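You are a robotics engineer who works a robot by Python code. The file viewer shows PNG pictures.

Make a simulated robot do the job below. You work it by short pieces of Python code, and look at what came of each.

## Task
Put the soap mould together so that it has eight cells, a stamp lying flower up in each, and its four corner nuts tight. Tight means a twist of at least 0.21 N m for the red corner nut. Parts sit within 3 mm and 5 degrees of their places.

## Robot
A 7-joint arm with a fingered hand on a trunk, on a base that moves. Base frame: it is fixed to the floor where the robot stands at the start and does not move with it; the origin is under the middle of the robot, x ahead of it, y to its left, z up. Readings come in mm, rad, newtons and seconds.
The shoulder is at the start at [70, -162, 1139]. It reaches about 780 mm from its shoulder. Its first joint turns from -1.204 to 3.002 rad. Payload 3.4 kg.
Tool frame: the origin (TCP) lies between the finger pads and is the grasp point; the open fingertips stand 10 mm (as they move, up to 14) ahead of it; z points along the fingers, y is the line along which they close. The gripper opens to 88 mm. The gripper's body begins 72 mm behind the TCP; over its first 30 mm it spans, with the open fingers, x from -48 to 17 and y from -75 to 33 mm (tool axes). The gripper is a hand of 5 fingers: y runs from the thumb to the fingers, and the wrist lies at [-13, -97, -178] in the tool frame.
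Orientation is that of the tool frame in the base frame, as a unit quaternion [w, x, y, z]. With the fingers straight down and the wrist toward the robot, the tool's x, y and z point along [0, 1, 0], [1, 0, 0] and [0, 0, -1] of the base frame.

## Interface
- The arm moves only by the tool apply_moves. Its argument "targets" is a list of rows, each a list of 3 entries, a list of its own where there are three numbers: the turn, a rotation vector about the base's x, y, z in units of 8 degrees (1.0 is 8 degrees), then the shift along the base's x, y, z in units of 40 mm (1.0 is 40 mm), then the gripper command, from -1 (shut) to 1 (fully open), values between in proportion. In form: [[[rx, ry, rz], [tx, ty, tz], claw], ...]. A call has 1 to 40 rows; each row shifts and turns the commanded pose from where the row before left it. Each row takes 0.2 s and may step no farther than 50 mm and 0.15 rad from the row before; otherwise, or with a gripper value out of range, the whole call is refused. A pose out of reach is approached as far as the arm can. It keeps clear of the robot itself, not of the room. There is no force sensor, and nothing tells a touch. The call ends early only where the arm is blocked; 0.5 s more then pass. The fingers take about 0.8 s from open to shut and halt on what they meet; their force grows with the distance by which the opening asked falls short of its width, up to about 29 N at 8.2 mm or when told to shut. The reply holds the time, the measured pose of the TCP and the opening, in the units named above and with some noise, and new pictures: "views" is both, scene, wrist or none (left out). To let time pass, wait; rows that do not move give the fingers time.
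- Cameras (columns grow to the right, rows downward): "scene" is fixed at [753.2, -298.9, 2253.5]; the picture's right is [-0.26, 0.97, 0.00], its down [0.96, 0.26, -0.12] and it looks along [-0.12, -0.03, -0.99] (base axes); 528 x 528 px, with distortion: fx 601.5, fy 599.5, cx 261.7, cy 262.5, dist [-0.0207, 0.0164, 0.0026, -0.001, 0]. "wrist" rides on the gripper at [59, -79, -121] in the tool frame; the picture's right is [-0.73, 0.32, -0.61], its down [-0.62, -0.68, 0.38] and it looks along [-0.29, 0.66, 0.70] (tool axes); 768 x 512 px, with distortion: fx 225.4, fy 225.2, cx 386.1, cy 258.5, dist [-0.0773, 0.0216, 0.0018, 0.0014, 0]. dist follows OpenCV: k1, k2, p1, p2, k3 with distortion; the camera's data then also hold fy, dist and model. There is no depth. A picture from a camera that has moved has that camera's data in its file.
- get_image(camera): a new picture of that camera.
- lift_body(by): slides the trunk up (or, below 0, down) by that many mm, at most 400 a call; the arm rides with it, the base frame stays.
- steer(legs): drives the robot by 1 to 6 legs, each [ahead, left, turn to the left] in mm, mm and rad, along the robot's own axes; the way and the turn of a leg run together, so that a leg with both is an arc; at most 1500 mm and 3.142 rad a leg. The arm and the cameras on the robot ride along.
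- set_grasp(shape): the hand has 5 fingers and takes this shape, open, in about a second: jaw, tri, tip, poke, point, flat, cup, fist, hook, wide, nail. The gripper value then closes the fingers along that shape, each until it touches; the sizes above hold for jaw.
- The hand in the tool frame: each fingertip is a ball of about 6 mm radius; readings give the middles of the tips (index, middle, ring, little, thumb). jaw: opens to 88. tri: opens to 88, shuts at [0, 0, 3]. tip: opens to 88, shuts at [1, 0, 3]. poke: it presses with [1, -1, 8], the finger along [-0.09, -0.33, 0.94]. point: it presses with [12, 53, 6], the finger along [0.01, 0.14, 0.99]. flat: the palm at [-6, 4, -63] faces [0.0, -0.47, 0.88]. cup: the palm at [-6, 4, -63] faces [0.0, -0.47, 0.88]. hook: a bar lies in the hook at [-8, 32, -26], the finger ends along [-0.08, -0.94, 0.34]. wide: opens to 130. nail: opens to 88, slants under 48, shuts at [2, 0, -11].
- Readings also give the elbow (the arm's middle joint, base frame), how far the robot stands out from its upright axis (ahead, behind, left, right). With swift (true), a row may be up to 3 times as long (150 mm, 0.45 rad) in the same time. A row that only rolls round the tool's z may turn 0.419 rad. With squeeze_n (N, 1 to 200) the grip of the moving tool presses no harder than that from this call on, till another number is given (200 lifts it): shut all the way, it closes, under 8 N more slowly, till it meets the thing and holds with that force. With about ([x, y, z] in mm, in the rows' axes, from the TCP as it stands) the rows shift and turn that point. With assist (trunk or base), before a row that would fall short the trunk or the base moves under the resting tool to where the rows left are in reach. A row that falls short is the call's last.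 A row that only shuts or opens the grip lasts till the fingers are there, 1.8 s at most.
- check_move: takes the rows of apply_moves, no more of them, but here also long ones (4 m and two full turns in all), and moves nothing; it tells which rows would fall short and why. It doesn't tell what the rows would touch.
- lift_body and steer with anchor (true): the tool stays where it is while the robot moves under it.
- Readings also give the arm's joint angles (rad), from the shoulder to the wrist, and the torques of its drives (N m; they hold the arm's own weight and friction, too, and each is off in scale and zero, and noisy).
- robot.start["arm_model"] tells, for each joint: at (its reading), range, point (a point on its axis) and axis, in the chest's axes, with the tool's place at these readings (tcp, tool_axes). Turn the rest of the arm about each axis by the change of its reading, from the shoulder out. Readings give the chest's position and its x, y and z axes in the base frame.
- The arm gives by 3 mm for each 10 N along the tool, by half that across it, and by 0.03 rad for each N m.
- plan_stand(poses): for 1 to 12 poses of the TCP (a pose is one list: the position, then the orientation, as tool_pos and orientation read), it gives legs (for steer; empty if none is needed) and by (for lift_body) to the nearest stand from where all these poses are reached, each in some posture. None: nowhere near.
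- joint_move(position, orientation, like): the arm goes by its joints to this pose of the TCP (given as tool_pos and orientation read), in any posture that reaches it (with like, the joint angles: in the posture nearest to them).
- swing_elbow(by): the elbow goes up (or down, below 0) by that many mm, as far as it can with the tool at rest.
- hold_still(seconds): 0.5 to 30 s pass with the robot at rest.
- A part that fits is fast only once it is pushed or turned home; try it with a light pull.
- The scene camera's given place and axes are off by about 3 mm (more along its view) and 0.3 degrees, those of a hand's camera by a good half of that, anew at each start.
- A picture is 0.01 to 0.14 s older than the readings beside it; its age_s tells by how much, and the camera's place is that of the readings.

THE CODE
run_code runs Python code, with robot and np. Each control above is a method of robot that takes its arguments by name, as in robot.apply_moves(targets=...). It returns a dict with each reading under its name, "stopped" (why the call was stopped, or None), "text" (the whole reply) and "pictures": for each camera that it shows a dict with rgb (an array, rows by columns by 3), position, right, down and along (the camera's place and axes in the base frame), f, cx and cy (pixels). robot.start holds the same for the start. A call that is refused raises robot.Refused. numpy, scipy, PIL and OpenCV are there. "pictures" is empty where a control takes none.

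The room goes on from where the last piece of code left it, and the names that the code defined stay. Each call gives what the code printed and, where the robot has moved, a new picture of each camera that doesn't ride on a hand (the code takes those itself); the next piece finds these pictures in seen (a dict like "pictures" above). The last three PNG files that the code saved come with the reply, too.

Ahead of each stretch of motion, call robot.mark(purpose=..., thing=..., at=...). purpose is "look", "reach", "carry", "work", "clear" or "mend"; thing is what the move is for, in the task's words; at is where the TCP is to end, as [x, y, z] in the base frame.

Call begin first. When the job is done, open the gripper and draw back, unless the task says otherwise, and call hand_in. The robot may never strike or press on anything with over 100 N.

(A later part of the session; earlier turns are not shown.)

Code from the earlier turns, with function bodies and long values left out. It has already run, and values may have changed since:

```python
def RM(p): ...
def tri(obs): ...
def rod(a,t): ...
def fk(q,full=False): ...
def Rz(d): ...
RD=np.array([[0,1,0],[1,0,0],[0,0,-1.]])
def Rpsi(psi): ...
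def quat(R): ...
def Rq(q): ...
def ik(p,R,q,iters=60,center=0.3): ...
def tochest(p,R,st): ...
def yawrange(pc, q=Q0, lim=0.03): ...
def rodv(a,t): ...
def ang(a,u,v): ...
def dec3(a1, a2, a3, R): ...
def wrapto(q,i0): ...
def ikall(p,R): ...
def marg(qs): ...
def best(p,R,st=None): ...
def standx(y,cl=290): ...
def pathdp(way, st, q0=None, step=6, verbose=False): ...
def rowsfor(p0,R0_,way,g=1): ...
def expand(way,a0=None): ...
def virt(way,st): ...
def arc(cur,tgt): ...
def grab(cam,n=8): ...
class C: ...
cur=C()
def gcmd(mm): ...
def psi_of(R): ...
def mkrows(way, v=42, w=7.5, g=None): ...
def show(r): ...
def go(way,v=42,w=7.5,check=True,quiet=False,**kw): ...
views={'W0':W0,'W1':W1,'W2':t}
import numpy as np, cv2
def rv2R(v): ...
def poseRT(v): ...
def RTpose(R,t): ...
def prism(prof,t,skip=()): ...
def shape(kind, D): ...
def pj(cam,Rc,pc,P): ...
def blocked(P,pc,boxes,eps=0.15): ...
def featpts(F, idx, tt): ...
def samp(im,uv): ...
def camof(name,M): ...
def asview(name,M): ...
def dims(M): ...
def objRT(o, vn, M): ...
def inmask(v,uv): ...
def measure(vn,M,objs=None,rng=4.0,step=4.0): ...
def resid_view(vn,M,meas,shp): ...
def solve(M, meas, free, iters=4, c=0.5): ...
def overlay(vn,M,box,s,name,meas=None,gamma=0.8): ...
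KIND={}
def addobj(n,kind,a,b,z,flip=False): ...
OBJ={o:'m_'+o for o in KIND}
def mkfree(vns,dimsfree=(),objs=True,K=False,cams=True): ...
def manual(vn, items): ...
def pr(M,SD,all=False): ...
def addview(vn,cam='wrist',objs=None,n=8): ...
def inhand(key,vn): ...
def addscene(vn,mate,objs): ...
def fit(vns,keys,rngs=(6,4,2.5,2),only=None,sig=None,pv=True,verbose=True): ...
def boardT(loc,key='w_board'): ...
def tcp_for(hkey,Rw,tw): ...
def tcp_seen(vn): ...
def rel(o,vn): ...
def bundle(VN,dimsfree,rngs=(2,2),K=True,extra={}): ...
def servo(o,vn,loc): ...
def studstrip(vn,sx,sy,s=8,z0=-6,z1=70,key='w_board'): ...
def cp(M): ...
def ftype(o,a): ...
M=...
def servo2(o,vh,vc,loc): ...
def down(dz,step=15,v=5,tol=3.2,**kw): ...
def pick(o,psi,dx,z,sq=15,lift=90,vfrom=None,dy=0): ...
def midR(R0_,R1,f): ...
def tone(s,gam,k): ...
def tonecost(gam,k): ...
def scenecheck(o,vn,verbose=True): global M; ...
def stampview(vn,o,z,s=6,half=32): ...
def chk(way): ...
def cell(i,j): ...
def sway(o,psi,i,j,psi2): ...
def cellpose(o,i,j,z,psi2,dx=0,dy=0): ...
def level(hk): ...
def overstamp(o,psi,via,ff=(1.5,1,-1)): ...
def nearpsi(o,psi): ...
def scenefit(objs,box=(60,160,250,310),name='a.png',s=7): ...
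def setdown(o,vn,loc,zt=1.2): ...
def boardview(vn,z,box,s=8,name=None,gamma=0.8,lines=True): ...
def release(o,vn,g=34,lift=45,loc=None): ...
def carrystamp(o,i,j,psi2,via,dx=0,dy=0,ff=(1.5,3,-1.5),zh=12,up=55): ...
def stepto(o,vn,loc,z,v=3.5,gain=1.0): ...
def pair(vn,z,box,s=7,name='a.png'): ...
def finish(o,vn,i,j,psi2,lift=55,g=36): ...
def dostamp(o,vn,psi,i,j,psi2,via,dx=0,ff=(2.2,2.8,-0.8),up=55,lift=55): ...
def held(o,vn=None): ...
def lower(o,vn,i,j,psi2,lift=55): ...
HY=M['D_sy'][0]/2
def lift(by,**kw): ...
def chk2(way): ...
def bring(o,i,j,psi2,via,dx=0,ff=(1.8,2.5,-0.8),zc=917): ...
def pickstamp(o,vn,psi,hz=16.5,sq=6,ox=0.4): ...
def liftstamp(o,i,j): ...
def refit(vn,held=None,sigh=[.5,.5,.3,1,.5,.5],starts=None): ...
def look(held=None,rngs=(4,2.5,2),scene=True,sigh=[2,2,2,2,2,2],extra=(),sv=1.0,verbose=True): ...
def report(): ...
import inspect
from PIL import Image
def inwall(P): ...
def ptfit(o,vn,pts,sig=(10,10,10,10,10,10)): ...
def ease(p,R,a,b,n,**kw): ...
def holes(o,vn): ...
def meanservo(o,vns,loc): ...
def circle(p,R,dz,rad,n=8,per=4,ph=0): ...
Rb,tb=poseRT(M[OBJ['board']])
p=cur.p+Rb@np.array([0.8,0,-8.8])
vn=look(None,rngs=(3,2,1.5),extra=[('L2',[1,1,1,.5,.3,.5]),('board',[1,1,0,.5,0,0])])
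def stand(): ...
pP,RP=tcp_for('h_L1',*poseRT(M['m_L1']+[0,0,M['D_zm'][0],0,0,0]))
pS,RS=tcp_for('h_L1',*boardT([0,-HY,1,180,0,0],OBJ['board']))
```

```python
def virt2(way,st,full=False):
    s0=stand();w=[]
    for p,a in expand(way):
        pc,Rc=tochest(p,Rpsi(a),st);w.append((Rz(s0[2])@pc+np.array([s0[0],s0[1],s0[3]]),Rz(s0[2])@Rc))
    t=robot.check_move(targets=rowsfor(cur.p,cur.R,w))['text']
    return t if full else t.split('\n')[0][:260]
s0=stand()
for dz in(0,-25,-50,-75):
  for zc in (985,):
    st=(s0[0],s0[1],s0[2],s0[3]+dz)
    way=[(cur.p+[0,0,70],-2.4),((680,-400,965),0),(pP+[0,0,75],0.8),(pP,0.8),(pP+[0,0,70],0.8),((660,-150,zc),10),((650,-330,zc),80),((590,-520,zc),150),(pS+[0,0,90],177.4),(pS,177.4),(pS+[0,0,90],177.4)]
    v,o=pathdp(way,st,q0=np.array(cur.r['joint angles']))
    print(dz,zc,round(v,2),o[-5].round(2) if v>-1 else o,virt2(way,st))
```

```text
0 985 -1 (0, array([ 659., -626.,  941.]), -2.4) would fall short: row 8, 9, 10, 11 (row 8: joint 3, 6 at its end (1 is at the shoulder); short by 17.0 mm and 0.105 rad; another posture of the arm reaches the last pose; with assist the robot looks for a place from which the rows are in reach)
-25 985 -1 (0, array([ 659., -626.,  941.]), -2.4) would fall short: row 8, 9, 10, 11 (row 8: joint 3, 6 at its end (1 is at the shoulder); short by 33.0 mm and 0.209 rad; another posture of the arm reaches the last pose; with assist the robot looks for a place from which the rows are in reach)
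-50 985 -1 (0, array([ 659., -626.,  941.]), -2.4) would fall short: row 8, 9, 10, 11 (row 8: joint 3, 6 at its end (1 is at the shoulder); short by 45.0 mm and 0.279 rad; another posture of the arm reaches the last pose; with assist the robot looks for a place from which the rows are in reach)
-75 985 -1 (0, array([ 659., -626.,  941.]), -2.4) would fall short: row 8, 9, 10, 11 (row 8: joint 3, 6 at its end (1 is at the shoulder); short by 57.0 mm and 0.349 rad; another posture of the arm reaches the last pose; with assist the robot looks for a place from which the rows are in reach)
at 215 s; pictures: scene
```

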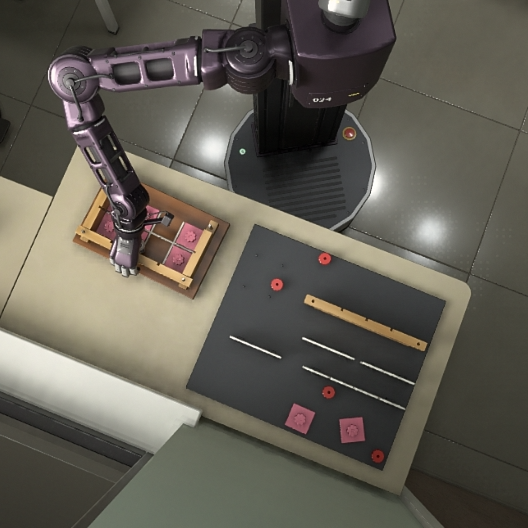

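```python
import itertools
head=[(cur.p+[0,0,70],-2.4),((680,-400,965),0),(pP+[0,0,75],0.8),(pP,0.8),(pP+[0,0,70],0.8)]
for dz in(50,25,0,-25,-50):
    st=(s0[0],s0[1],s0[2],s0[3]+dz)
    for nm,mid in [('a',[((650,-150,965),15),((590,-330,965),90),((530,-520,965),160)]),('b',[((640,-150,965),15),((600,-380,965),80),((540,-600,965),140)]),('c',[((620,-150,965),30),((540,-300,965),120),((500,-480,965),175)])]:
        way=head+mid+[(pS+[0,0,80],177.4),(pS,177.4),(pS+[0,0,70],177.4)]
        v,o=pathdp(way[3:],st)
        print(dz,nm,round(v,2),o[-5].round(2) if v>-1 else o,virt2(way,st)[:130])
```

```text
50 a -1 (27, array([ 555., -441.,  965.]), 130.83333333333334) would fall short: row 9, 10, 11 (row 9: joint 3, 6 at its end (1 is at the shoulder); short by 78.0 mm and 0.227 rad; another post
50 b -1 (23, array([ 570., -490.,  965.]), 110.0) would fall short: row 10 (row 10: joint 1 at its end (1 is at the shoulder); short by 5.0 mm and 0.0 rad; another posture of the a
50 c -1 (29, array([ 516., -408.,  965.]), 153.0) would fall short: row 9, 10, 11 (row 9: joint 3, 6 at its end (1 is at the shoulder); short by 87.0 mm and 0.035 rad; another post
25 a -1 (26, array([ 560., -425.,  965.]), 125.0) would fall short: row 8, 9, 10, 11 (row 8: joint 6 at its end (1 is at the shoulder); short by 7.0 mm and 0.052 rad; another postu
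25 b 0.04 [  -1.01    2.19   -0.29    1.77    1.91   -1.07   -2.1   229.66 -417.44   68.66] every row is in reach
25 c -1 (28, array([ 520., -390.,  965.]), 147.5) would fall short: row 9, 10, 11 (row 9: joint 3, 6 at its end (1 is at the shoulder); short by 118.0 mm and 0.035 rad; another pos
0 a -1 (25, array([ 565., -409.,  965.]), 119.16666666666667) would fall short: row 8, 9, 10, 11 (row 8: joint 3, 6 at its end (1 is at the shoulder); short by 23.0 mm and 0.14 rad; another po
0 b 0.11 [  -0.94    2.3    -0.42    1.82    2.01   -0.99   -2.17  243.88 -399.26   94.69] every row is in reach
0 c -1 (28, array([ 520., -390.,  965.]), 147.5) would fall short: row 9, 10, 11 (row 9: joint 3, 6 at its end (1 is at the shoulder); short by 142.0 mm and 0.052 rad; another pos
-25 a -1 (25, array([ 565., -409.,  965.]), 119.16666666666667) would fall short: row 8, 9, 10, 11 (row 8: joint 6 at its end (1 is at the shoulder); short by 42.0 mm and 0.262 rad; another post
-25 b 0.09 [  -0.82    2.3    -0.48    1.87    2.     -1.04   -2.18  230.31 -399.22  116.37] every row is in reach
-25 c -1 (27, array([ 524., -372.,  965.]), 142.0) would fall short: row 8, 9, 10, 11 (row 8: joint 3, 6 at its end (1 is at the shoulder); short by 14.0 mm and 0.07 rad; another po
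-50 a -1 (24, array([ 570., -393.,  965.]), 113.33333333333333) would fall short: row 8, 9, 10, 11 (row 8: joint 3, 6 at its end (1 is at the shoulder); short by 54.0 mm and 0.332 rad; another p
-50 b 0.09 [  -0.72    2.34   -0.54    1.91    2.02   -1.07   -2.22  223.33 -392.18  138.04] every row is in reach
-50 c -1 (26, array([ 528., -354.,  965.]), 136.5) would fall short: row 8, 9, 10, 11 (row 8: joint 3, 6 at its end (1 is at the shoulder); short by 28.0 mm and 0.14 rad; another po
at 215 s; pictures: scene
```

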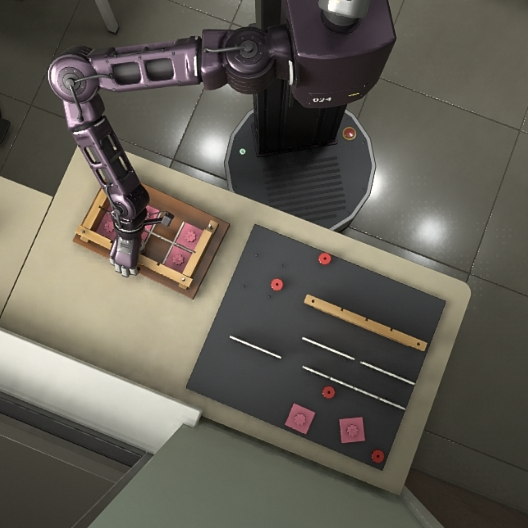

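```python
robot.mark(purpose='reach',thing='long wall',at=[float(x) for x in pP])
r=go([(cur.p+[0,0,32],cur.R,gcmd(44),16),(cur.p+[2,25,70],-2.4,gcmd(46)),((675,-400,945),0),(pP+[0,-60,70],0.8),(pP+[0,0,36],0.8,None,30)])
vn=look(None,rngs=(5,3,2),extra=[('L1',[2,2,0,1,0,0])])
overlay(vn,M,(0,0,768,512),2,'a.png',1)
```

```text
t 220.2 pos [666.0, -80.2, 896.7] d [-0.3 -1.7  0.4] psi 0.5 dR [-0.   0.2 -0.3] gap 44.9 stopped None
   q [1.541, 0.082, -2.1, 1.361, 0.972, -1.223, 1.99] tq [13.88, 0.86, 3.59, -1.29, -0.41, -0.03, 0.04]
W95 {'W95': (295, 0.11), 'S95': (47, 0.09)} {'W95': 0, 'S95': 0} [276]
   v_W95 [-0.53  0.69  0.04 -0.06 -0.09 -0.05] [0.18 0.27 0.17 0.06 0.06 0.05]
   m_L1 [663.48 -88.8    0.   -97.14   0.     0.  ] [0.1  0.19 0.   0.05 0.   0.  ]
at 220 s; pictures: scene, a.png
```

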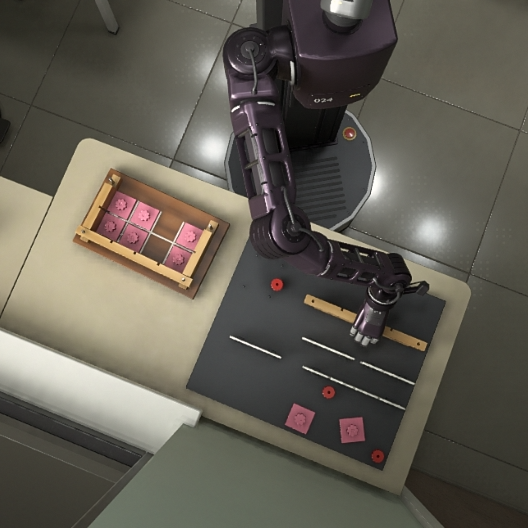

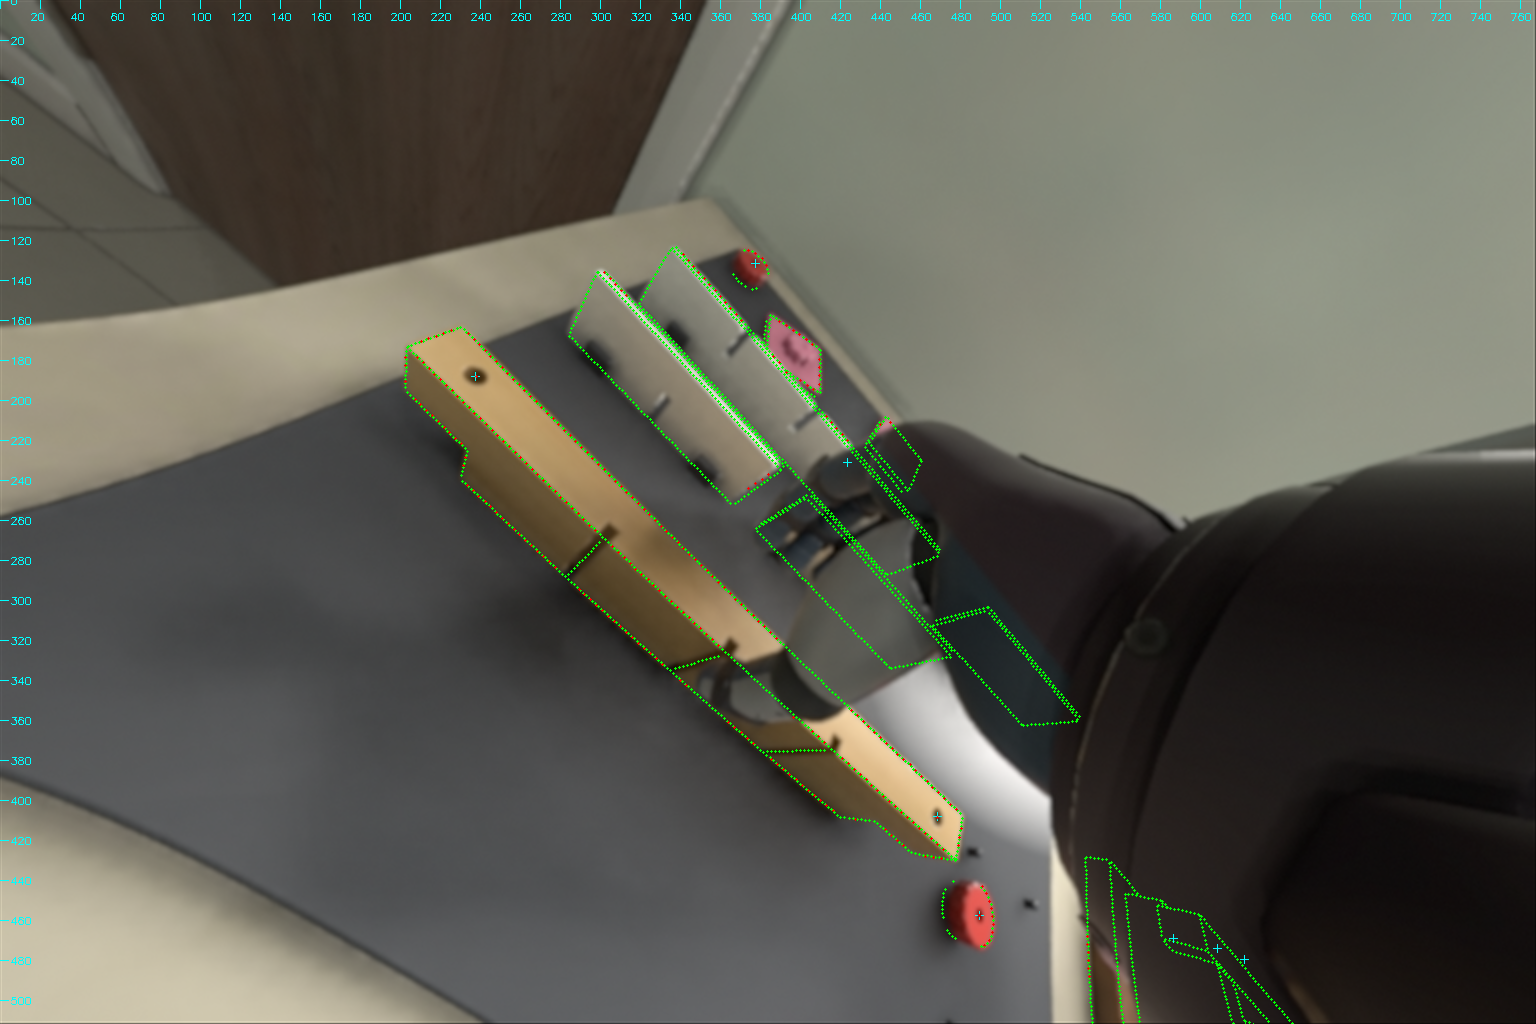

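```python
pP,RP=tcp_for('h_L1',*poseRT(M['m_L1']+[0,0,M['D_zm'][0],0,0,0]))
off=views[vn]['cmd'][0]-tcp_seen(vn)[0];print(off)
off=np.clip(off,-1.5,1.5)
go([(pP+off+[0,0,12],RP,None,25),(pP+off,RP,gcmd(36),12)])
go([(cur.p,cur.R,-1)],squeeze_n=20);print(cur.r['fingertips'])
OBJ['L1']='h_L1'
robot.mark(purpose='carry',thing='long wall',at=[float(x) for x in pS])
r=go([(cur.p+[0,0,10],cur.R,None,6),(cur.p+[-3,-6,65],cur.R,None,20),((640,-150,970),15,None,25)],w=5)
vn=look('L1',rngs=(7,4,2.5,2),sigh=[2,2,2,3,2,2])
print(np.round(RTpose(*objRT('L1',vn,M)),2))
R,t=poseRT(M[OBJ['L1']]);print(((np.array(cur.r['fingertips'])@RD.T-t)@R).round(1))
overlay(vn,M,(0,0,768,512),2,'a.png',1)
```

```text
[ 0.86343847  1.25719476 -0.82238563]
t 221.1 pos [666.1, -80.6, 861.0] d [-1.1 -3.1  1.5] psi 0.6 dR [ 0.1  0.1 -0.3] gap 34.8 stopped None
   q [1.452, 0.052, -2.117, 1.274, 0.915, -1.183, 1.997] tq [13.23, 0.45, 3.38, -1.18, -0.41, -0.11, 0.05]
t 222.4 pos [666.3, -80.9, 860.8] d [-0.9 -3.4  1.3] psi 0.6 dR [-0.   0.2 -0.3] gap 14.5 stopped None
   q [1.452, 0.054, -2.117, 1.274, 0.916, -1.183, 1.997] tq [13.21, -0.41, 3.5, -1.73, -0.38, -0.06, 0.04]
[[4.5, 12.9, 3.1], [-10.0, 12.6, 3.0], [-23.0, 10.7, 1.2], [-36.1, 9.2, -10.1], [0.7, -15.8, 2.2]]
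t 224.8 pos [640.8, -152.3, 969.9] d [ 0.8 -2.3 -0.1] psi 14.6 dR [ 0.   0.3 -0.4] gap 11.7 stopped None
   q [1.752, 0.4, -2.089, 1.904, 0.902, -1.232, 1.916] tq [12.81, 0.12, 4.97, -1.61, -0.4, -0.08, -0.03]
W96 {'W96': (358, 0.21), 'S96': (51, 0.08)} {'W96': 225, 'S96': 51} [306]
   h_L1_96 [  -3.27   -8.61  -32.33 -102.29   -1.36    0.37] [0.13 0.15 0.12 0.06 0.13 0.08]
   v_W96 [-1.11 -1.09 -0.57 -0.06  0.22 -0.1 ] [0.17 0.2  0.27 0.05 0.07 0.05]
   rel [-465.06  -34.02   99.09   12.89   -1.59    0.34]
[ 638.81 -161.83  938.88  -87.66   -1.59    0.34]
[[-15.8  12.5  29. ]
 [ -2.4  13.4  30.1]
 [ 12.8  14.2  32.2]
 [ 23.9  17.   43. ]
 [ -7.8 -13.   30. ]]
at 225 s; pictures: scene, a.png
```

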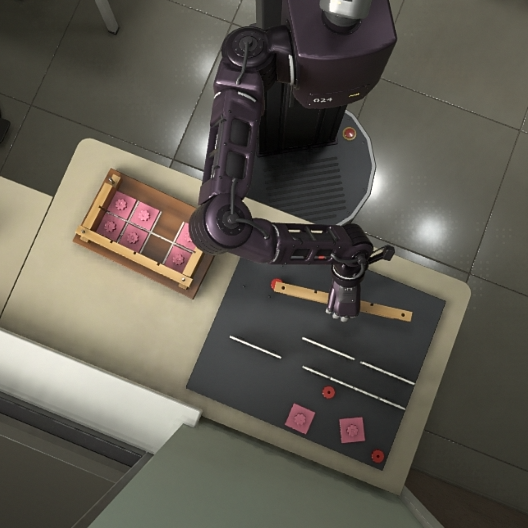

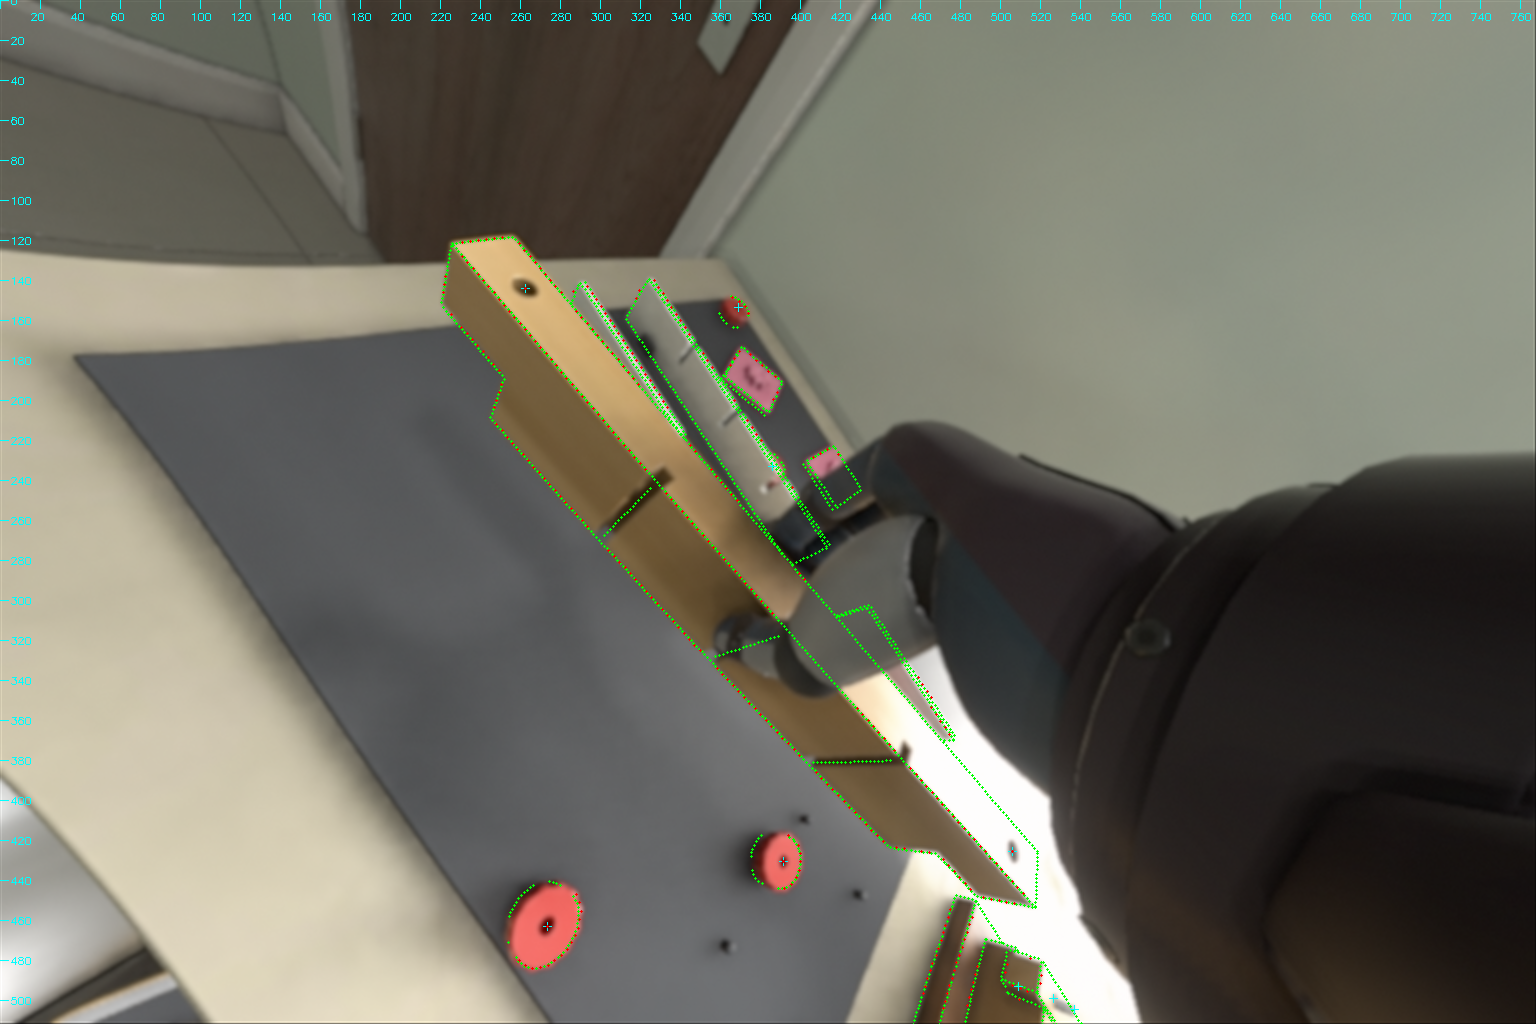

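```python
pS,RS=tcp_for(OBJ['L1'],*boardT([0,-HY,1,180,0,0],OBJ['board']));print(pS,psi_of(RS))
print(chk2([((600,-380,970),80),((540,-600,968),140),(pS+[0,0,85],180),(pS,181.5)]))
r=go([((600,-380,970),80)],v=28,w=7)
vn=look('L1',rngs=(7,4,2.5,2),sigh=[2,2,2,3,2,2])
w_=RTpose(*objRT('L1',vn,M));print(np.round(w_,2))
if abs(w_[5])<3:
    r=go([((540,-600,968),140),(pS+[1.5,1.5,80],179)],v=26,w=6)
    vn=look('L1',rngs=(7,4,2.5,2),sigh=[2,2,2,3,2,2]);holes('L1',vn)
overlay(vn,M,(0,0,768,512),2,'a.png',1)
```

```text
[ 518.0718805  -621.87602578  873.08314347] -178.25730422577314
every row is in reach
t 227.5 pos [599.4, -381.9, 971.6] d [-0.6 -1.9  1.6] psi 79.8 dR [-0.1  0.5 -0.2] gap 11.8 stopped None
   q [1.84, 1.442, -2.155, 2.185, 1.613, -0.67, -0.318] tq [5.39, -2.47, 4.7, -0.39, 0.21, 0.61, 0.06]
W97 {'W97': (469, 0.23), 'S97': (46, 0.14)} {'W97': 272, 'S97': 46} [400]
   h_L1_97 [ -3.07  -9.82 -32.32 -99.2   -0.56   0.25] [0.1  0.15 0.11 0.05 0.13 0.08]
   v_W97 [ 0.6  -0.03  0.25 -0.09 -0.22 -0.02] [0.24 0.15 0.27 0.06 0.08 0.04]
   rel [-237.52  -23.38   99.53   81.21   -0.67    0.36]
[ 607.61 -387.47  939.32  -19.34   -0.67    0.36]
t 231.3 pos [519.0, -622.4, 955.4] d [-0.6 -2.   2.3] psi 178.5 dR [-0.2  0.  -0.5] gap 11.5 stopped None
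   q [-0.094, 1.88, -0.572, 1.927, 2.073, -1.389, -2.627] tq [3.63, 12.62, 3.01, -1.17, 0.38, -0.4, 0.01]
W98 {'W98': (815, 0.24), 'S98': (38, 0.23)} {'W98': 219, 'S98': 38} [648]
   h_L1_98 [ -2.93  -7.78 -33.01 -96.7   -0.66   1.24] [0.12 0.2  0.18 0.07 0.17 0.1 ]
   v_W98 [-0.53  1.84 -0.5   0.02 -0.21 -0.44] [0.12 0.18 0.13 0.06 0.06 0.02]
   rel [   2.24  -66.32   82.14 -177.8    -0.78    1.4 ]
  hole [129.66 -61.77 108.57] off [1.55 6.11]
  hole [-126.29  -71.55  102.34] off [ 1.81 -3.66]
at 231 s; pictures: scene, a.png
```

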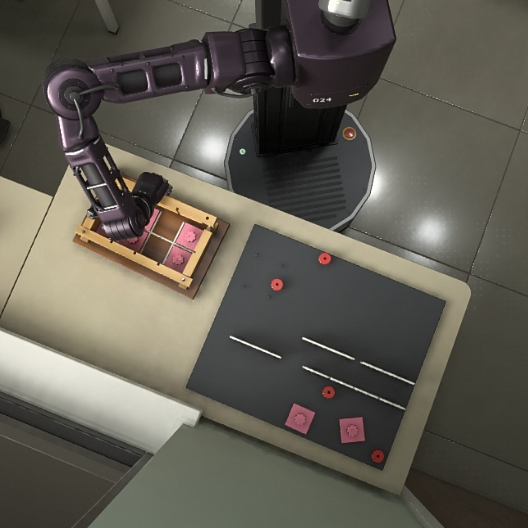

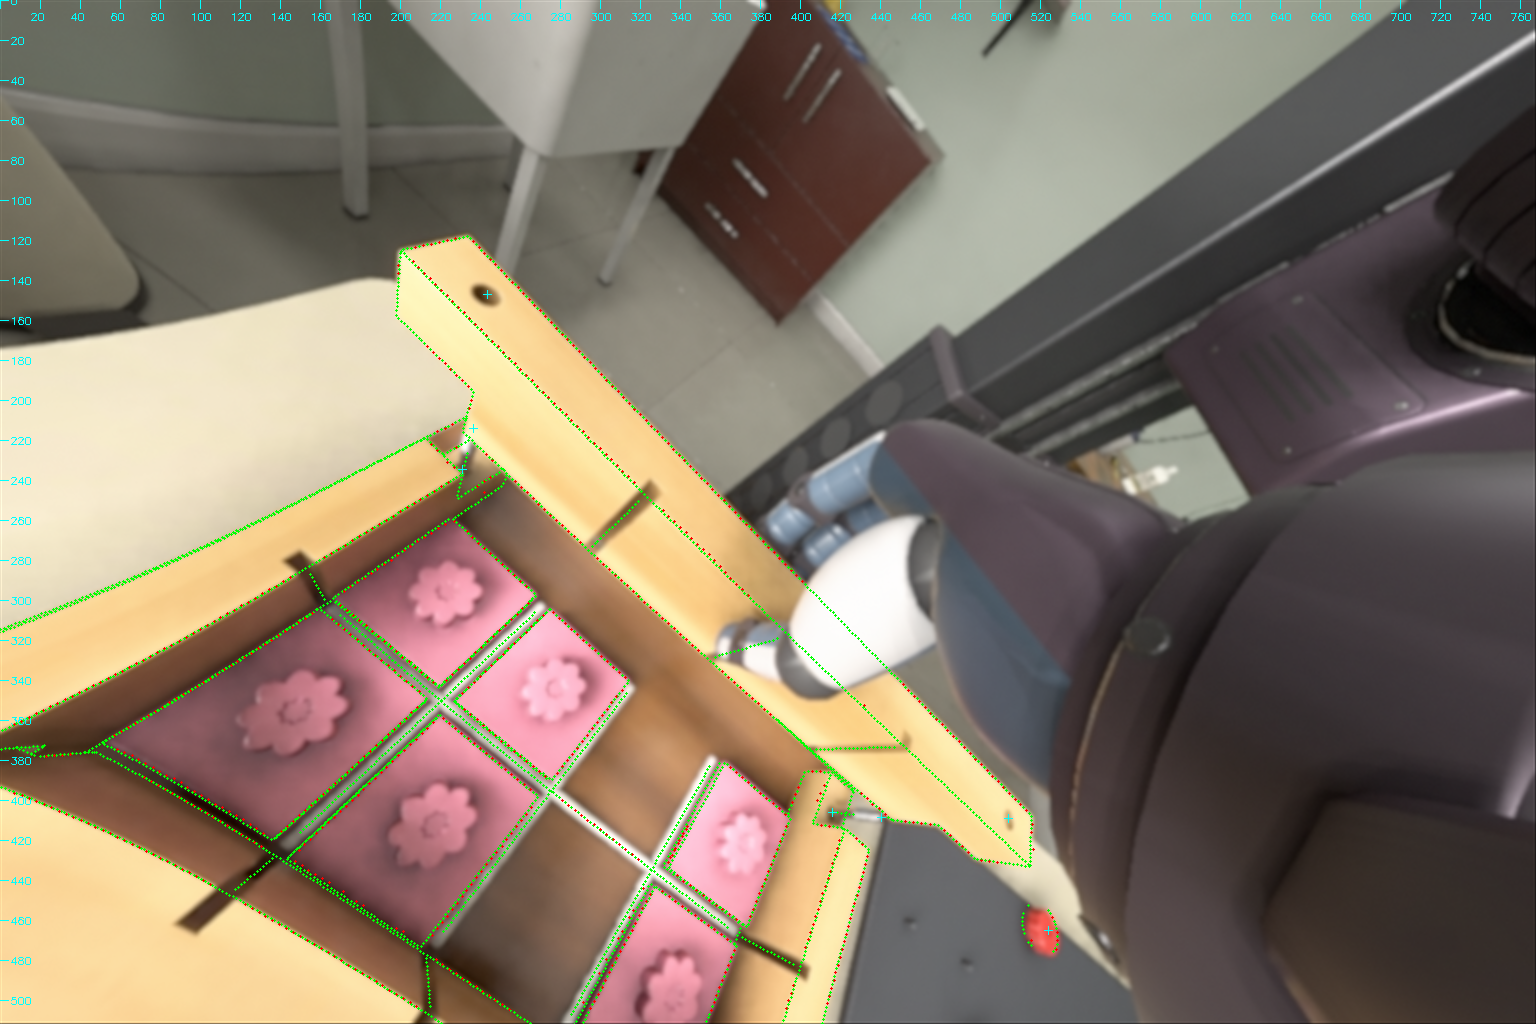

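```python
p,R=servo('L1',vn,[0,-HY,46,180,0,0]);print(p-cur.p,psi_of(R))
r=go([(p+[0,0,6],R,None,15),(p,R,None,4)],w=1.2)
vn=look('L1',rngs=(5,3,2,1.5));holes('L1',vn);scenecheck('L1',vn)
overlay(vn,M,(120,90,560,480),3,'a.png',1)
```

```text
[ -1.12285867   1.74474709 -36.31605061] 176.8115427395061
t 232.7 pos [517.4, -621.5, 918.5] d [-1.  -2.9  1.7] psi 176.5 dR [-0.2 -0.1 -0.3] gap 10.4 stopped None
   q [-0.335, 1.847, -0.449, 1.859, 2.098, -1.285, -2.667] tq [3.39, 11.5, 2.88, -1.32, 0.26, -0.36, 0.0]
W99 {'W99': (853, 0.28), 'S99': (36, 0.14)} {'W99': 231, 'S99': 36} [650, 650]
   h_L1_99 [ -3.18  -8.75 -32.49 -97.4   -0.5   -0.73] [0.11 0.18 0.16 0.06 0.17 0.09]
   v_W99 [ 0.68  0.39  0.86  0.02 -0.05 -0.06] [0.09 0.11 0.11 0.05 0.06 0.02]
   rel [ -0.93 -67.15  46.34 179.63   0.23  -2.03]
  hole [127.92 -67.9   65.11] off [-0.19 -0.01]
  hole [-128.13  -66.22   74.19] off [-0.02  1.66]
   scene rel [ -1.27 -66.81  46.33 179.69   0.23  -2.03] board shift [-0.17 -0.31  0.03] {'S99': (87, 0.14)}
at 233 s; pictures: scene, a.png
```

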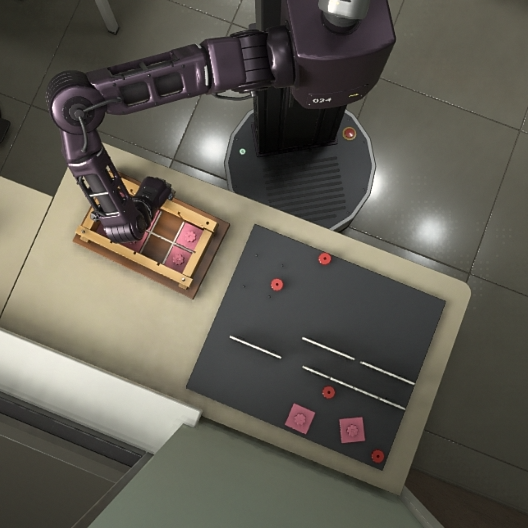

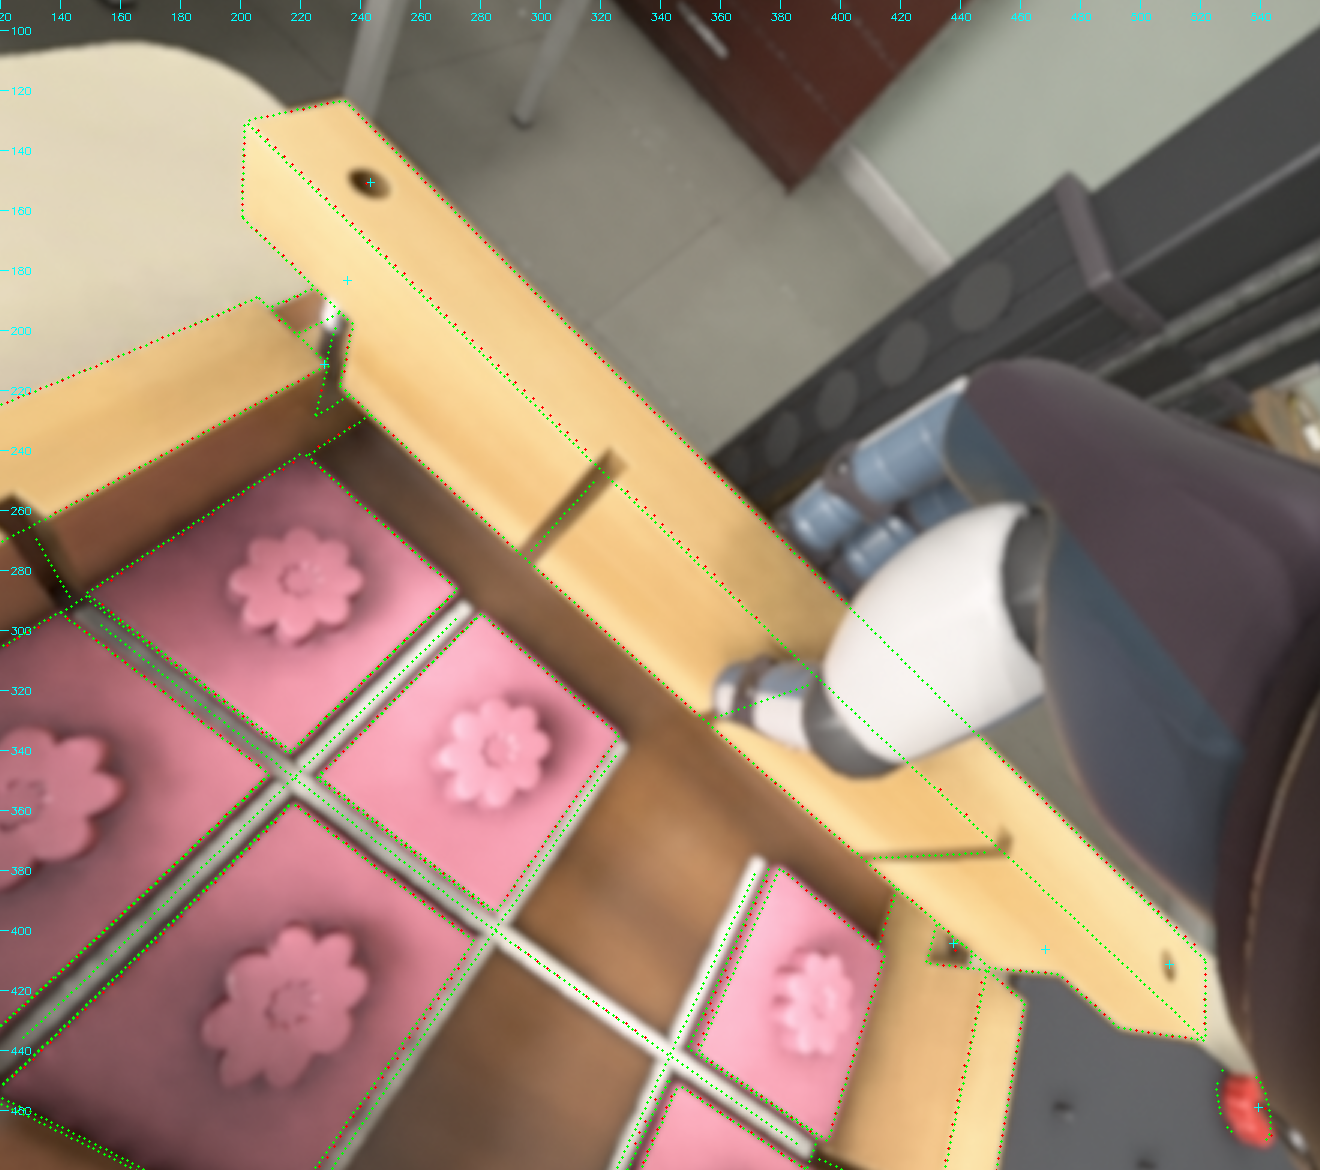

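```python
def joint(vns,hkeys,extra=(),only=None):
    keys=['w_board2','b_A','b_B','b_L2']+[OBJ[o] for o in OBJ if OBJ[o].startswith('b_S')]+list(extra)+list(hkeys)
    sig={'w_board2':[.5,.5,0,.3,0,0],'b_A':[.2,.2,.2,.1,0,0],'b_B':[.2,.2,.2,.1,0,0],'b_L2':[.3,.3,.3,.15,.2,.2]}
    for k in keys:
        if k.startswith('b_S'): sig[k]=[.3,.3,.2,.3,0,0]
    for k in extra: sig[k]=[.3,.3,.3,.15,.2,.2]
    for k in hkeys: sig[k]=[1,1,1,1,1,1]
    me=fit(vns+['S'+v[1:] for v in vns if 'S'+v[1:] in views],keys,rngs=(2.5,2,1.5),sig=sig,only=only or [o for o in OBJ if OBJ[o][0] in 'bhw'],verbose=False)
    shp={kk:shape(kk,dims(M))[1] for kk in set(KIND.values())}
    for k in keys: print('  ',k,M[k].round(2))
    for v in vns: print(v,M['v_'+v].round(2),np.median(np.abs(resid_view(v,M,me[v],shp))).round(2))
    return me
me=joint(['W97','W98','W99'],['h_L1_97','h_L1_98','h_L1_99'])
print(rel('L1','W99').round(2));holes('L1','W99')
Image.fromarray(np.hstack([studstrip('W98',-1,-1,key='w_board2'),studstrip('W98',1,-1,key='w_board2'),studstrip('W99',1,-1,key='w_board2'),studstrip('W97',-1,-1,key='w_board2'),studstrip('W97',1,-1,key='w_board2')])).save('a.png')
```

```text
w_board2 [ 587.   -625.43  839.79 -100.46    0.      0.  ]
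   b_A [-128.75    0.23    1.14   90.07    0.      0.  ]
   b_B [128.37   0.08   1.16 -89.7    0.     0.  ]
   b_L2 [-0.15 68.36  1.43 -0.26 -0.24 -0.69]
   b_S1 [90.52 29.01  0.77 90.23  0.    0.  ]
   b_S2 [-91.46 -30.39   0.88  90.33   0.     0.  ]
   b_S3 [ 30.11 -28.79   1.06  90.11   0.     0.  ]
   b_S4 [-90.51  30.84   0.54  90.65   0.     0.  ]
   b_S5 [ 91.21 -28.76   0.99  90.85   0.     0.  ]
   b_S6 [29.8  30.62  0.55 89.76  0.    0.  ]
   h_L1_97 [ -3.04  -9.79 -32.37 -99.21  -0.58   0.23]
   h_L1_98 [ -3.02  -8.04 -32.85 -96.62  -0.52   1.35]
   h_L1_99 [ -3.2   -8.83 -32.49 -97.39  -0.53  -0.71]
W97 [ 0.55 -0.15  0.14 -0.14 -0.12 -0.01] 0.16
W98 [-0.26  1.3  -0.03  0.04 -0.12 -0.33] 0.13
W99 [ 0.86  0.05  1.3  -0.02 -0.    0.02] 0.11
[ -1.02 -66.93  46.71 179.62   0.24  -1.96]
  hole [127.8  -67.69  65.65] off [-0.3   0.19]
  hole [-128.26  -65.99   74.39] off [-0.15  1.89]
at 233 s; pictures: a.png
```

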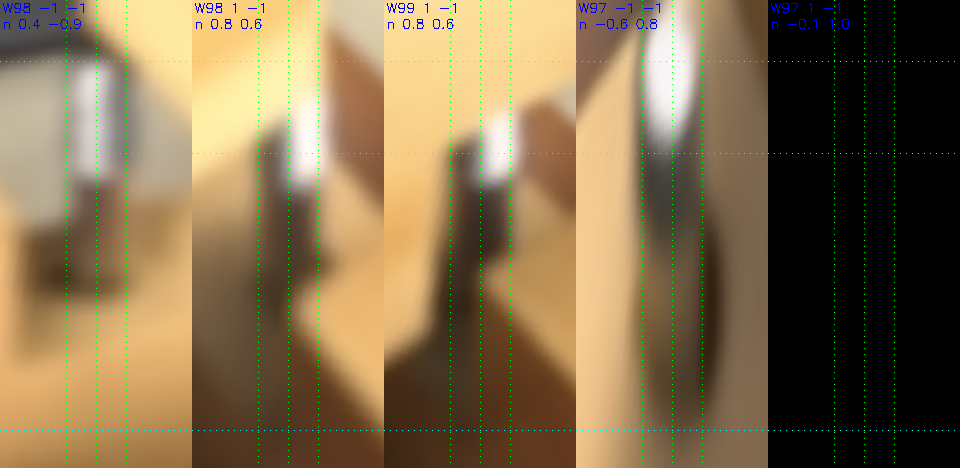

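```python
p,R=servo('L1','W99',[-0.6,-HY,41.5,180,0.1,-1.6]);print(p-cur.p,psi_of(R))
r=go([(p,R,None,2.5)]+circle(p,R,4.5,0.6,n=6),w=0.5)
vn=look('L1',rngs=(4,2.5,1.5));holes('L1',vn);scenecheck('L1',vn)
```

```text
[-0.99239359 -0.05384009 -5.14938038] 177.18254331324877
t 234.8 pos [517.2, -621.0, 909.4] d [-0.3 -2.3  2.3] psi 176.9 dR [-0.3  0.  -0.3] gap 11.1 stopped None
   q [-0.431, 1.861, -0.393, 1.855, 2.1, -1.246, -2.672] tq [3.83, 10.91, 2.39, -1.25, 0.36, -0.5, -0.02]
W100 {'W100': (840, 0.19), 'S100': (38, 0.09)} {'W100': 226, 'S100': 38} [704, 704]
   h_L1_100 [ -3.09  -8.55 -32.6  -97.81  -0.53   0.43] [0.12 0.18 0.16 0.06 0.17 0.09]
   v_W100 [-0.39 -0.25  1.85  0.09 -0.02 -0.05] [0.13 0.1  0.16 0.04 0.08 0.02]
   rel [ -0.78 -68.16  37.03 179.71   0.04  -0.37]
  hole [127.48 -68.8   59.53] off [-0.63 -0.91]
  hole [-128.73  -67.49   61.18] off [-0.62  0.4 ]
   scene rel [ -0.85 -68.1   37.03 179.8    0.04  -0.37] board shift [-0.04 -0.14 -0.09] {'S100': (88, 0.12)}
at 235 s; pictures: scene
```

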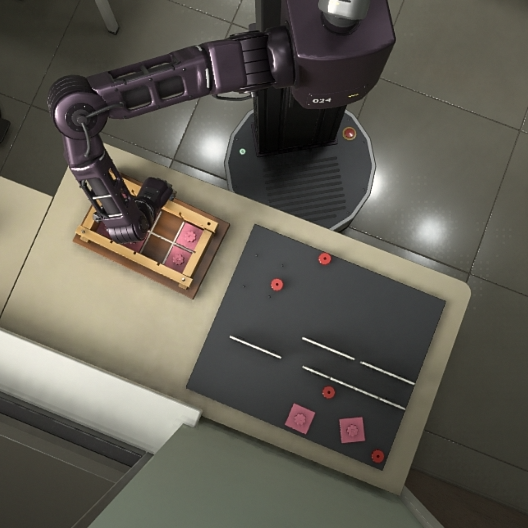

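```python
Rb,tb=poseRT(M[OBJ['board']])
p=cur.p+Rb@np.array([0.7,0.45,0]);R=Rz(0.25)@cur.R
r=go([(p,R,None,0.5)]+circle(p,R,3.2,0.7,n=6),w=0.5)
vn=look('L1',rngs=(4,2.5,1.5));holes('L1',vn);scenecheck('L1',vn)
```

```text
t 236.6 pos [517.6, -620.3, 904.5] d [-0.2 -0.8  0.6] psi 177.1 dR [-0.3  0.  -0.3] gap 11.1 stopped None
   q [-0.44, 1.847, -0.382, 1.847, 2.089, -1.25, -2.672] tq [3.58, 10.88, 2.61, -1.27, 0.34, -0.51, 0.02]
W101 {'W101': (846, 0.2), 'S101': (35, 0.09)} {'W101': 231, 'S101': 35} [700, 701]
   h_L1_101 [ -3.22  -8.95 -32.54 -98.03  -0.69  -0.55] [0.12 0.19 0.17 0.06 0.17 0.09]
   v_W101 [ 0.45  0.25  1.37  0.03 -0.06 -0.14] [0.13 0.1  0.16 0.04 0.08 0.02]
   rel [ -0.52 -67.55  34.14 179.5   -0.07  -1.39]
  hole [128.11 -68.71  54.36] off [ 0.01 -0.82]
  hole [-128.02  -66.45   60.57] off [0.09 1.43]
   scene rel [ -0.42 -67.41  34.14 179.68  -0.07  -1.39] board shift [-0.09 -0.08 -0.16] {'S101': (85, 0.12)}
at 237 s; pictures: scene
```

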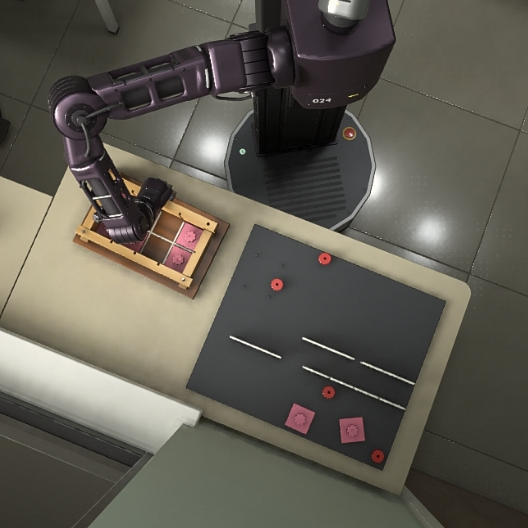

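```python
p=cur.p+Rb@np.array([0,-0.45,0]);R=rv2R(Rb@np.radians([0,-0.6,0]))@Rz(0.5)@cur.R
r=go([(p,R,None,0.5)]+circle(p,R,2.5,0.5,n=4),w=0.45)
vn=look('L1',rngs=(4,2.5,1.5));holes('L1',vn);scenecheck('L1',vn)
```

```text
t 238.4 pos [517.0, -622.7, 904.0] d [-0.3 -3.3  2.6] psi 177.6 dR [-0.1 -0.2 -0.4] gap 11.6 stopped None
   q [-0.452, 1.841, -0.37, 1.852, 2.072, -1.25, -2.662] tq [3.52, 10.94, 2.64, -1.08, 0.34, -0.55, 0.08]
W102 {'W102': (831, 0.19), 'S102': (36, 0.11)} {'W102': 227, 'S102': 36} [691, 691]
   h_L1_102 [ -2.96  -8.63 -32.66 -98.33  -0.55  -0.04] [0.12 0.2  0.17 0.06 0.17 0.09]
   v_W102 [ 0.29 -0.62  1.24  0.13 -0.08 -0.08] [0.13 0.1  0.16 0.04 0.08 0.02]
   rel [  1.13 -68.44  31.17 179.78  -0.07  -0.48]
  hole [129.43 -68.96  53.44] off [ 1.32 -1.08]
  hole [-126.78  -67.97   55.57] off [ 1.33 -0.08]
   scene rel [  1.11 -68.43  31.17 179.91  -0.07  -0.48] board shift [ 0.06 -0.22 -0.07] {'S102': (84, 0.12)}
at 238 s; pictures: scene
```

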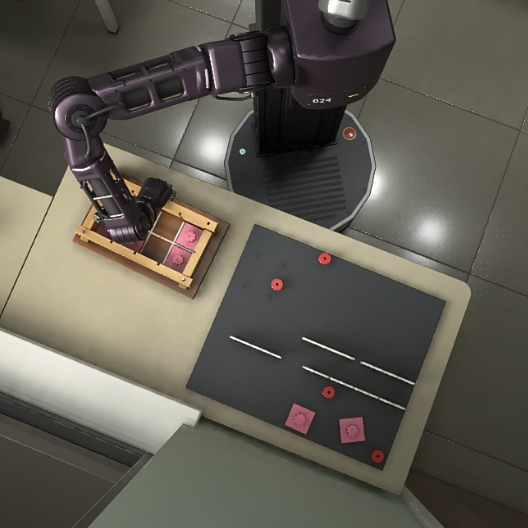

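```python
p,R=servo('L1',vn,[0.2,-HY-0.3,28,179.9,0,0])
r=go([(p,R,None,3)]);print(down(19,step=10,v=5,tol=4))
vn=look('L1',rngs=(4,2.5,1.5));holes('L1',vn)
overlay(vn,M,(120,90,560,480),3,'a.png',1)
```

```text
t 239.7 pos [517.1, -620.0, 899.8] d [-0.8 -1.7  1.5] psi 177.7 dR [-0.2  0.1 -0.3] gap 11.7 stopped None
   q [-0.546, 1.838, -0.29, 1.838, 2.066, -1.246, -2.649] tq [4.25, 10.15, 3.04, -0.6, 0.52, -0.3, 0.04]
t 240.4 pos [517.0, -620.3, 889.8] d [-0.9 -2.   1. ] psi 177.6 dR [-0.2  0.1 -0.5] gap 11.9 stopped None
   q [-0.602, 1.805, -0.227, 1.819, 2.039, -1.258, -2.639] tq [4.22, 10.43, 2.75, -0.94, 0.3, -0.36, 0.07]
t 241.3 pos [516.4, -621.9, 880.5] d [-1.5 -3.6  1.2] psi 177.6 dR [-0.2  0.1 -0.5] gap 12.0 stopped None
   q [-0.733, 1.834, -0.157, 1.798, 2.066, -1.199, -2.665] tq [4.99, 9.89, 2.31, -0.83, 0.45, -0.37, 0.0]
True
W103 {'W103': (796, 0.28), 'S103': (33, 0.11)} {'W103': 206, 'S103': 33} [633, 633]
   h_L1_103 [ -2.9  -10.56 -32.84 -97.95  -0.29   0.44] [0.13 0.29 0.21 0.08 0.19 0.11]
   v_W103 [ 0.31  1.26 -0.17  0.05 -0.01 -0.  ] [0.1  0.08 0.15 0.04 0.08 0.02]
   rel [  -2.03  -67.9     9.12 -179.87    0.53    0.68]
  hole [125.79 -67.39  33.97] off [-2.32  0.5 ]
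  hole [-130.41  -67.99   30.93] off [-2.3  -0.11]
at 241 s; pictures: scene, a.png
```

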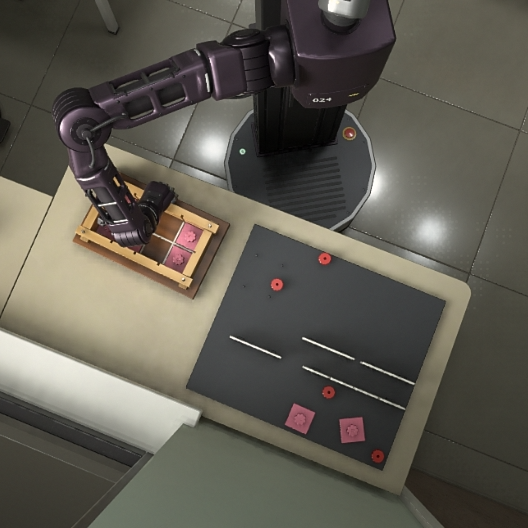

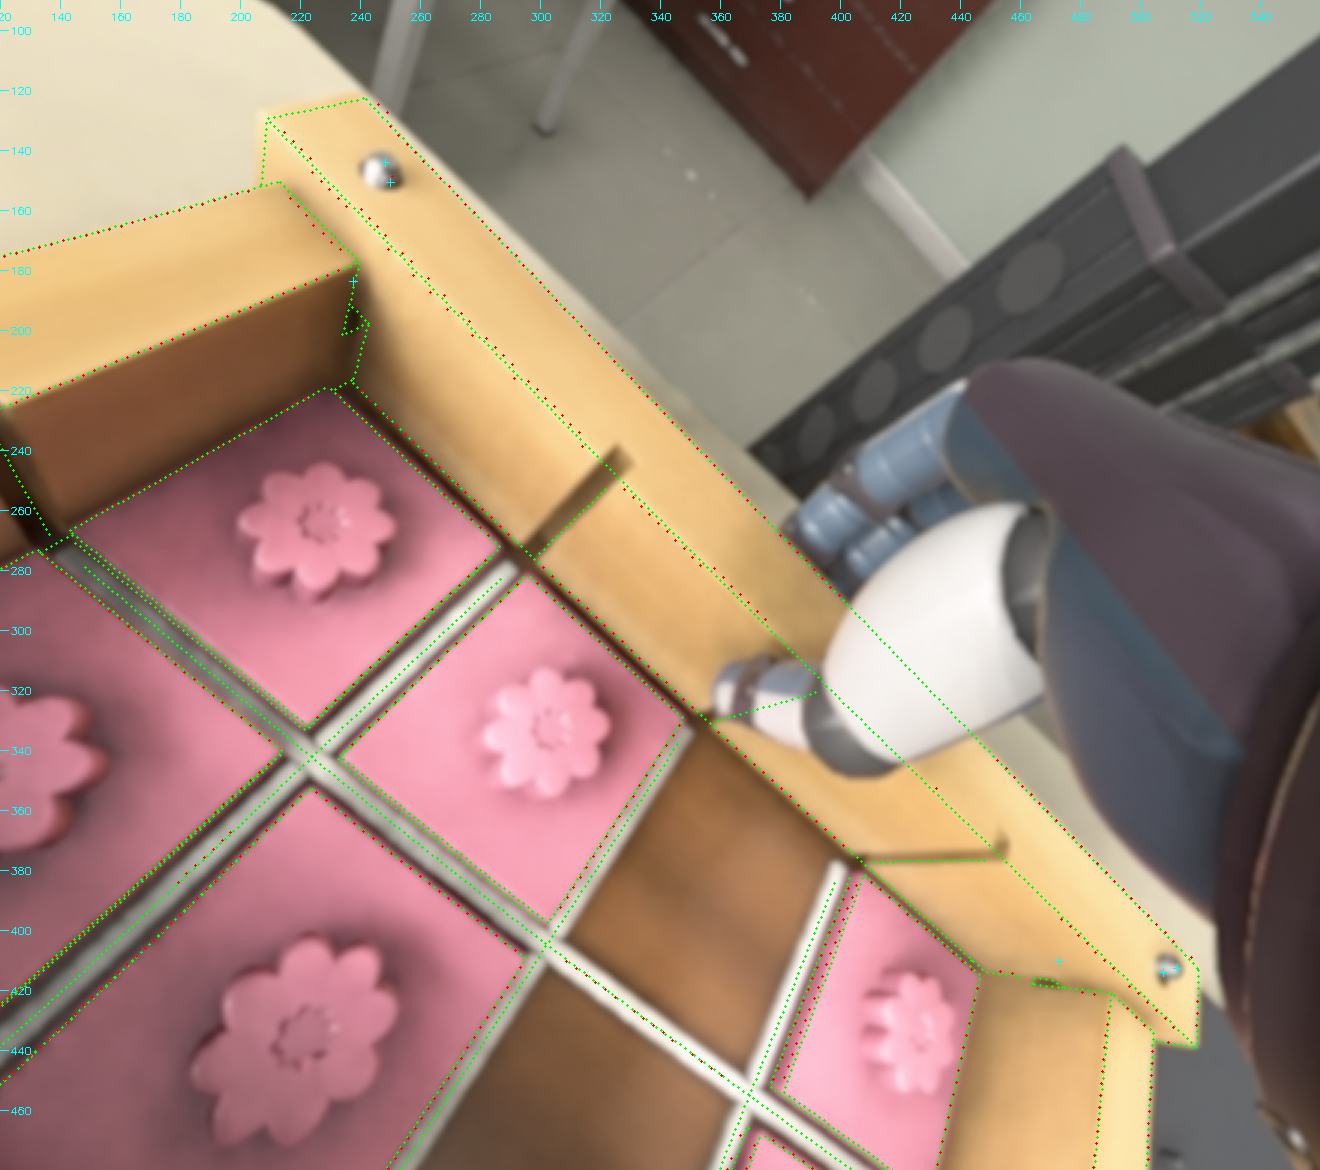

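```python
M[OBJ['L1']][:]=[-3,-8.6,-32.7,-98.2,-0.4,0.2]
p=cur.p+Rb@np.array([0,-0.2,-8.8])
r=go([(p,cur.R,None,3)])
vn=look('L1',rngs=(3,2,1.5),sigh=[1,.7,.7,1,1,1]);holes('L1',vn)
overlay(vn,M,(120,90,560,480),3,'a.png',1)
```

```text
t 242.2 pos [516.8, -619.3, 872.9] d [-0.9 -1.1  2.4] psi 177.6 dR [-0.2  0.1 -0.5] gap 12.0 stopped None
   q [-0.806, 1.822, -0.091, 1.784, 2.056, -1.192, -2.662] tq [5.15, 8.11, 2.59, -1.09, 0.44, -0.02, -0.07]
W104 {'W104': (778, 0.27), 'S104': (32, 0.11)} {'W104': 158, 'S104': 32} [619]
   h_L1_104 [ -2.91  -9.37 -32.24 -98.05  -0.04   0.04] [0.2  0.22 0.18 0.09 0.25 0.1 ]
   v_W104 [-0.34  0.18  0.79  0.    0.05 -0.1 ] [0.09 0.07 0.14 0.03 0.08 0.02]
   rel [  -1.32  -68.56    1.53 -179.96    0.74    0.3 ]
  hole [126.67 -68.17  25.52] off [-1.44 -0.28]
  hole [-129.55  -68.34   24.19] off [-1.44 -0.46]
at 242 s; pictures: scene, a.png
```

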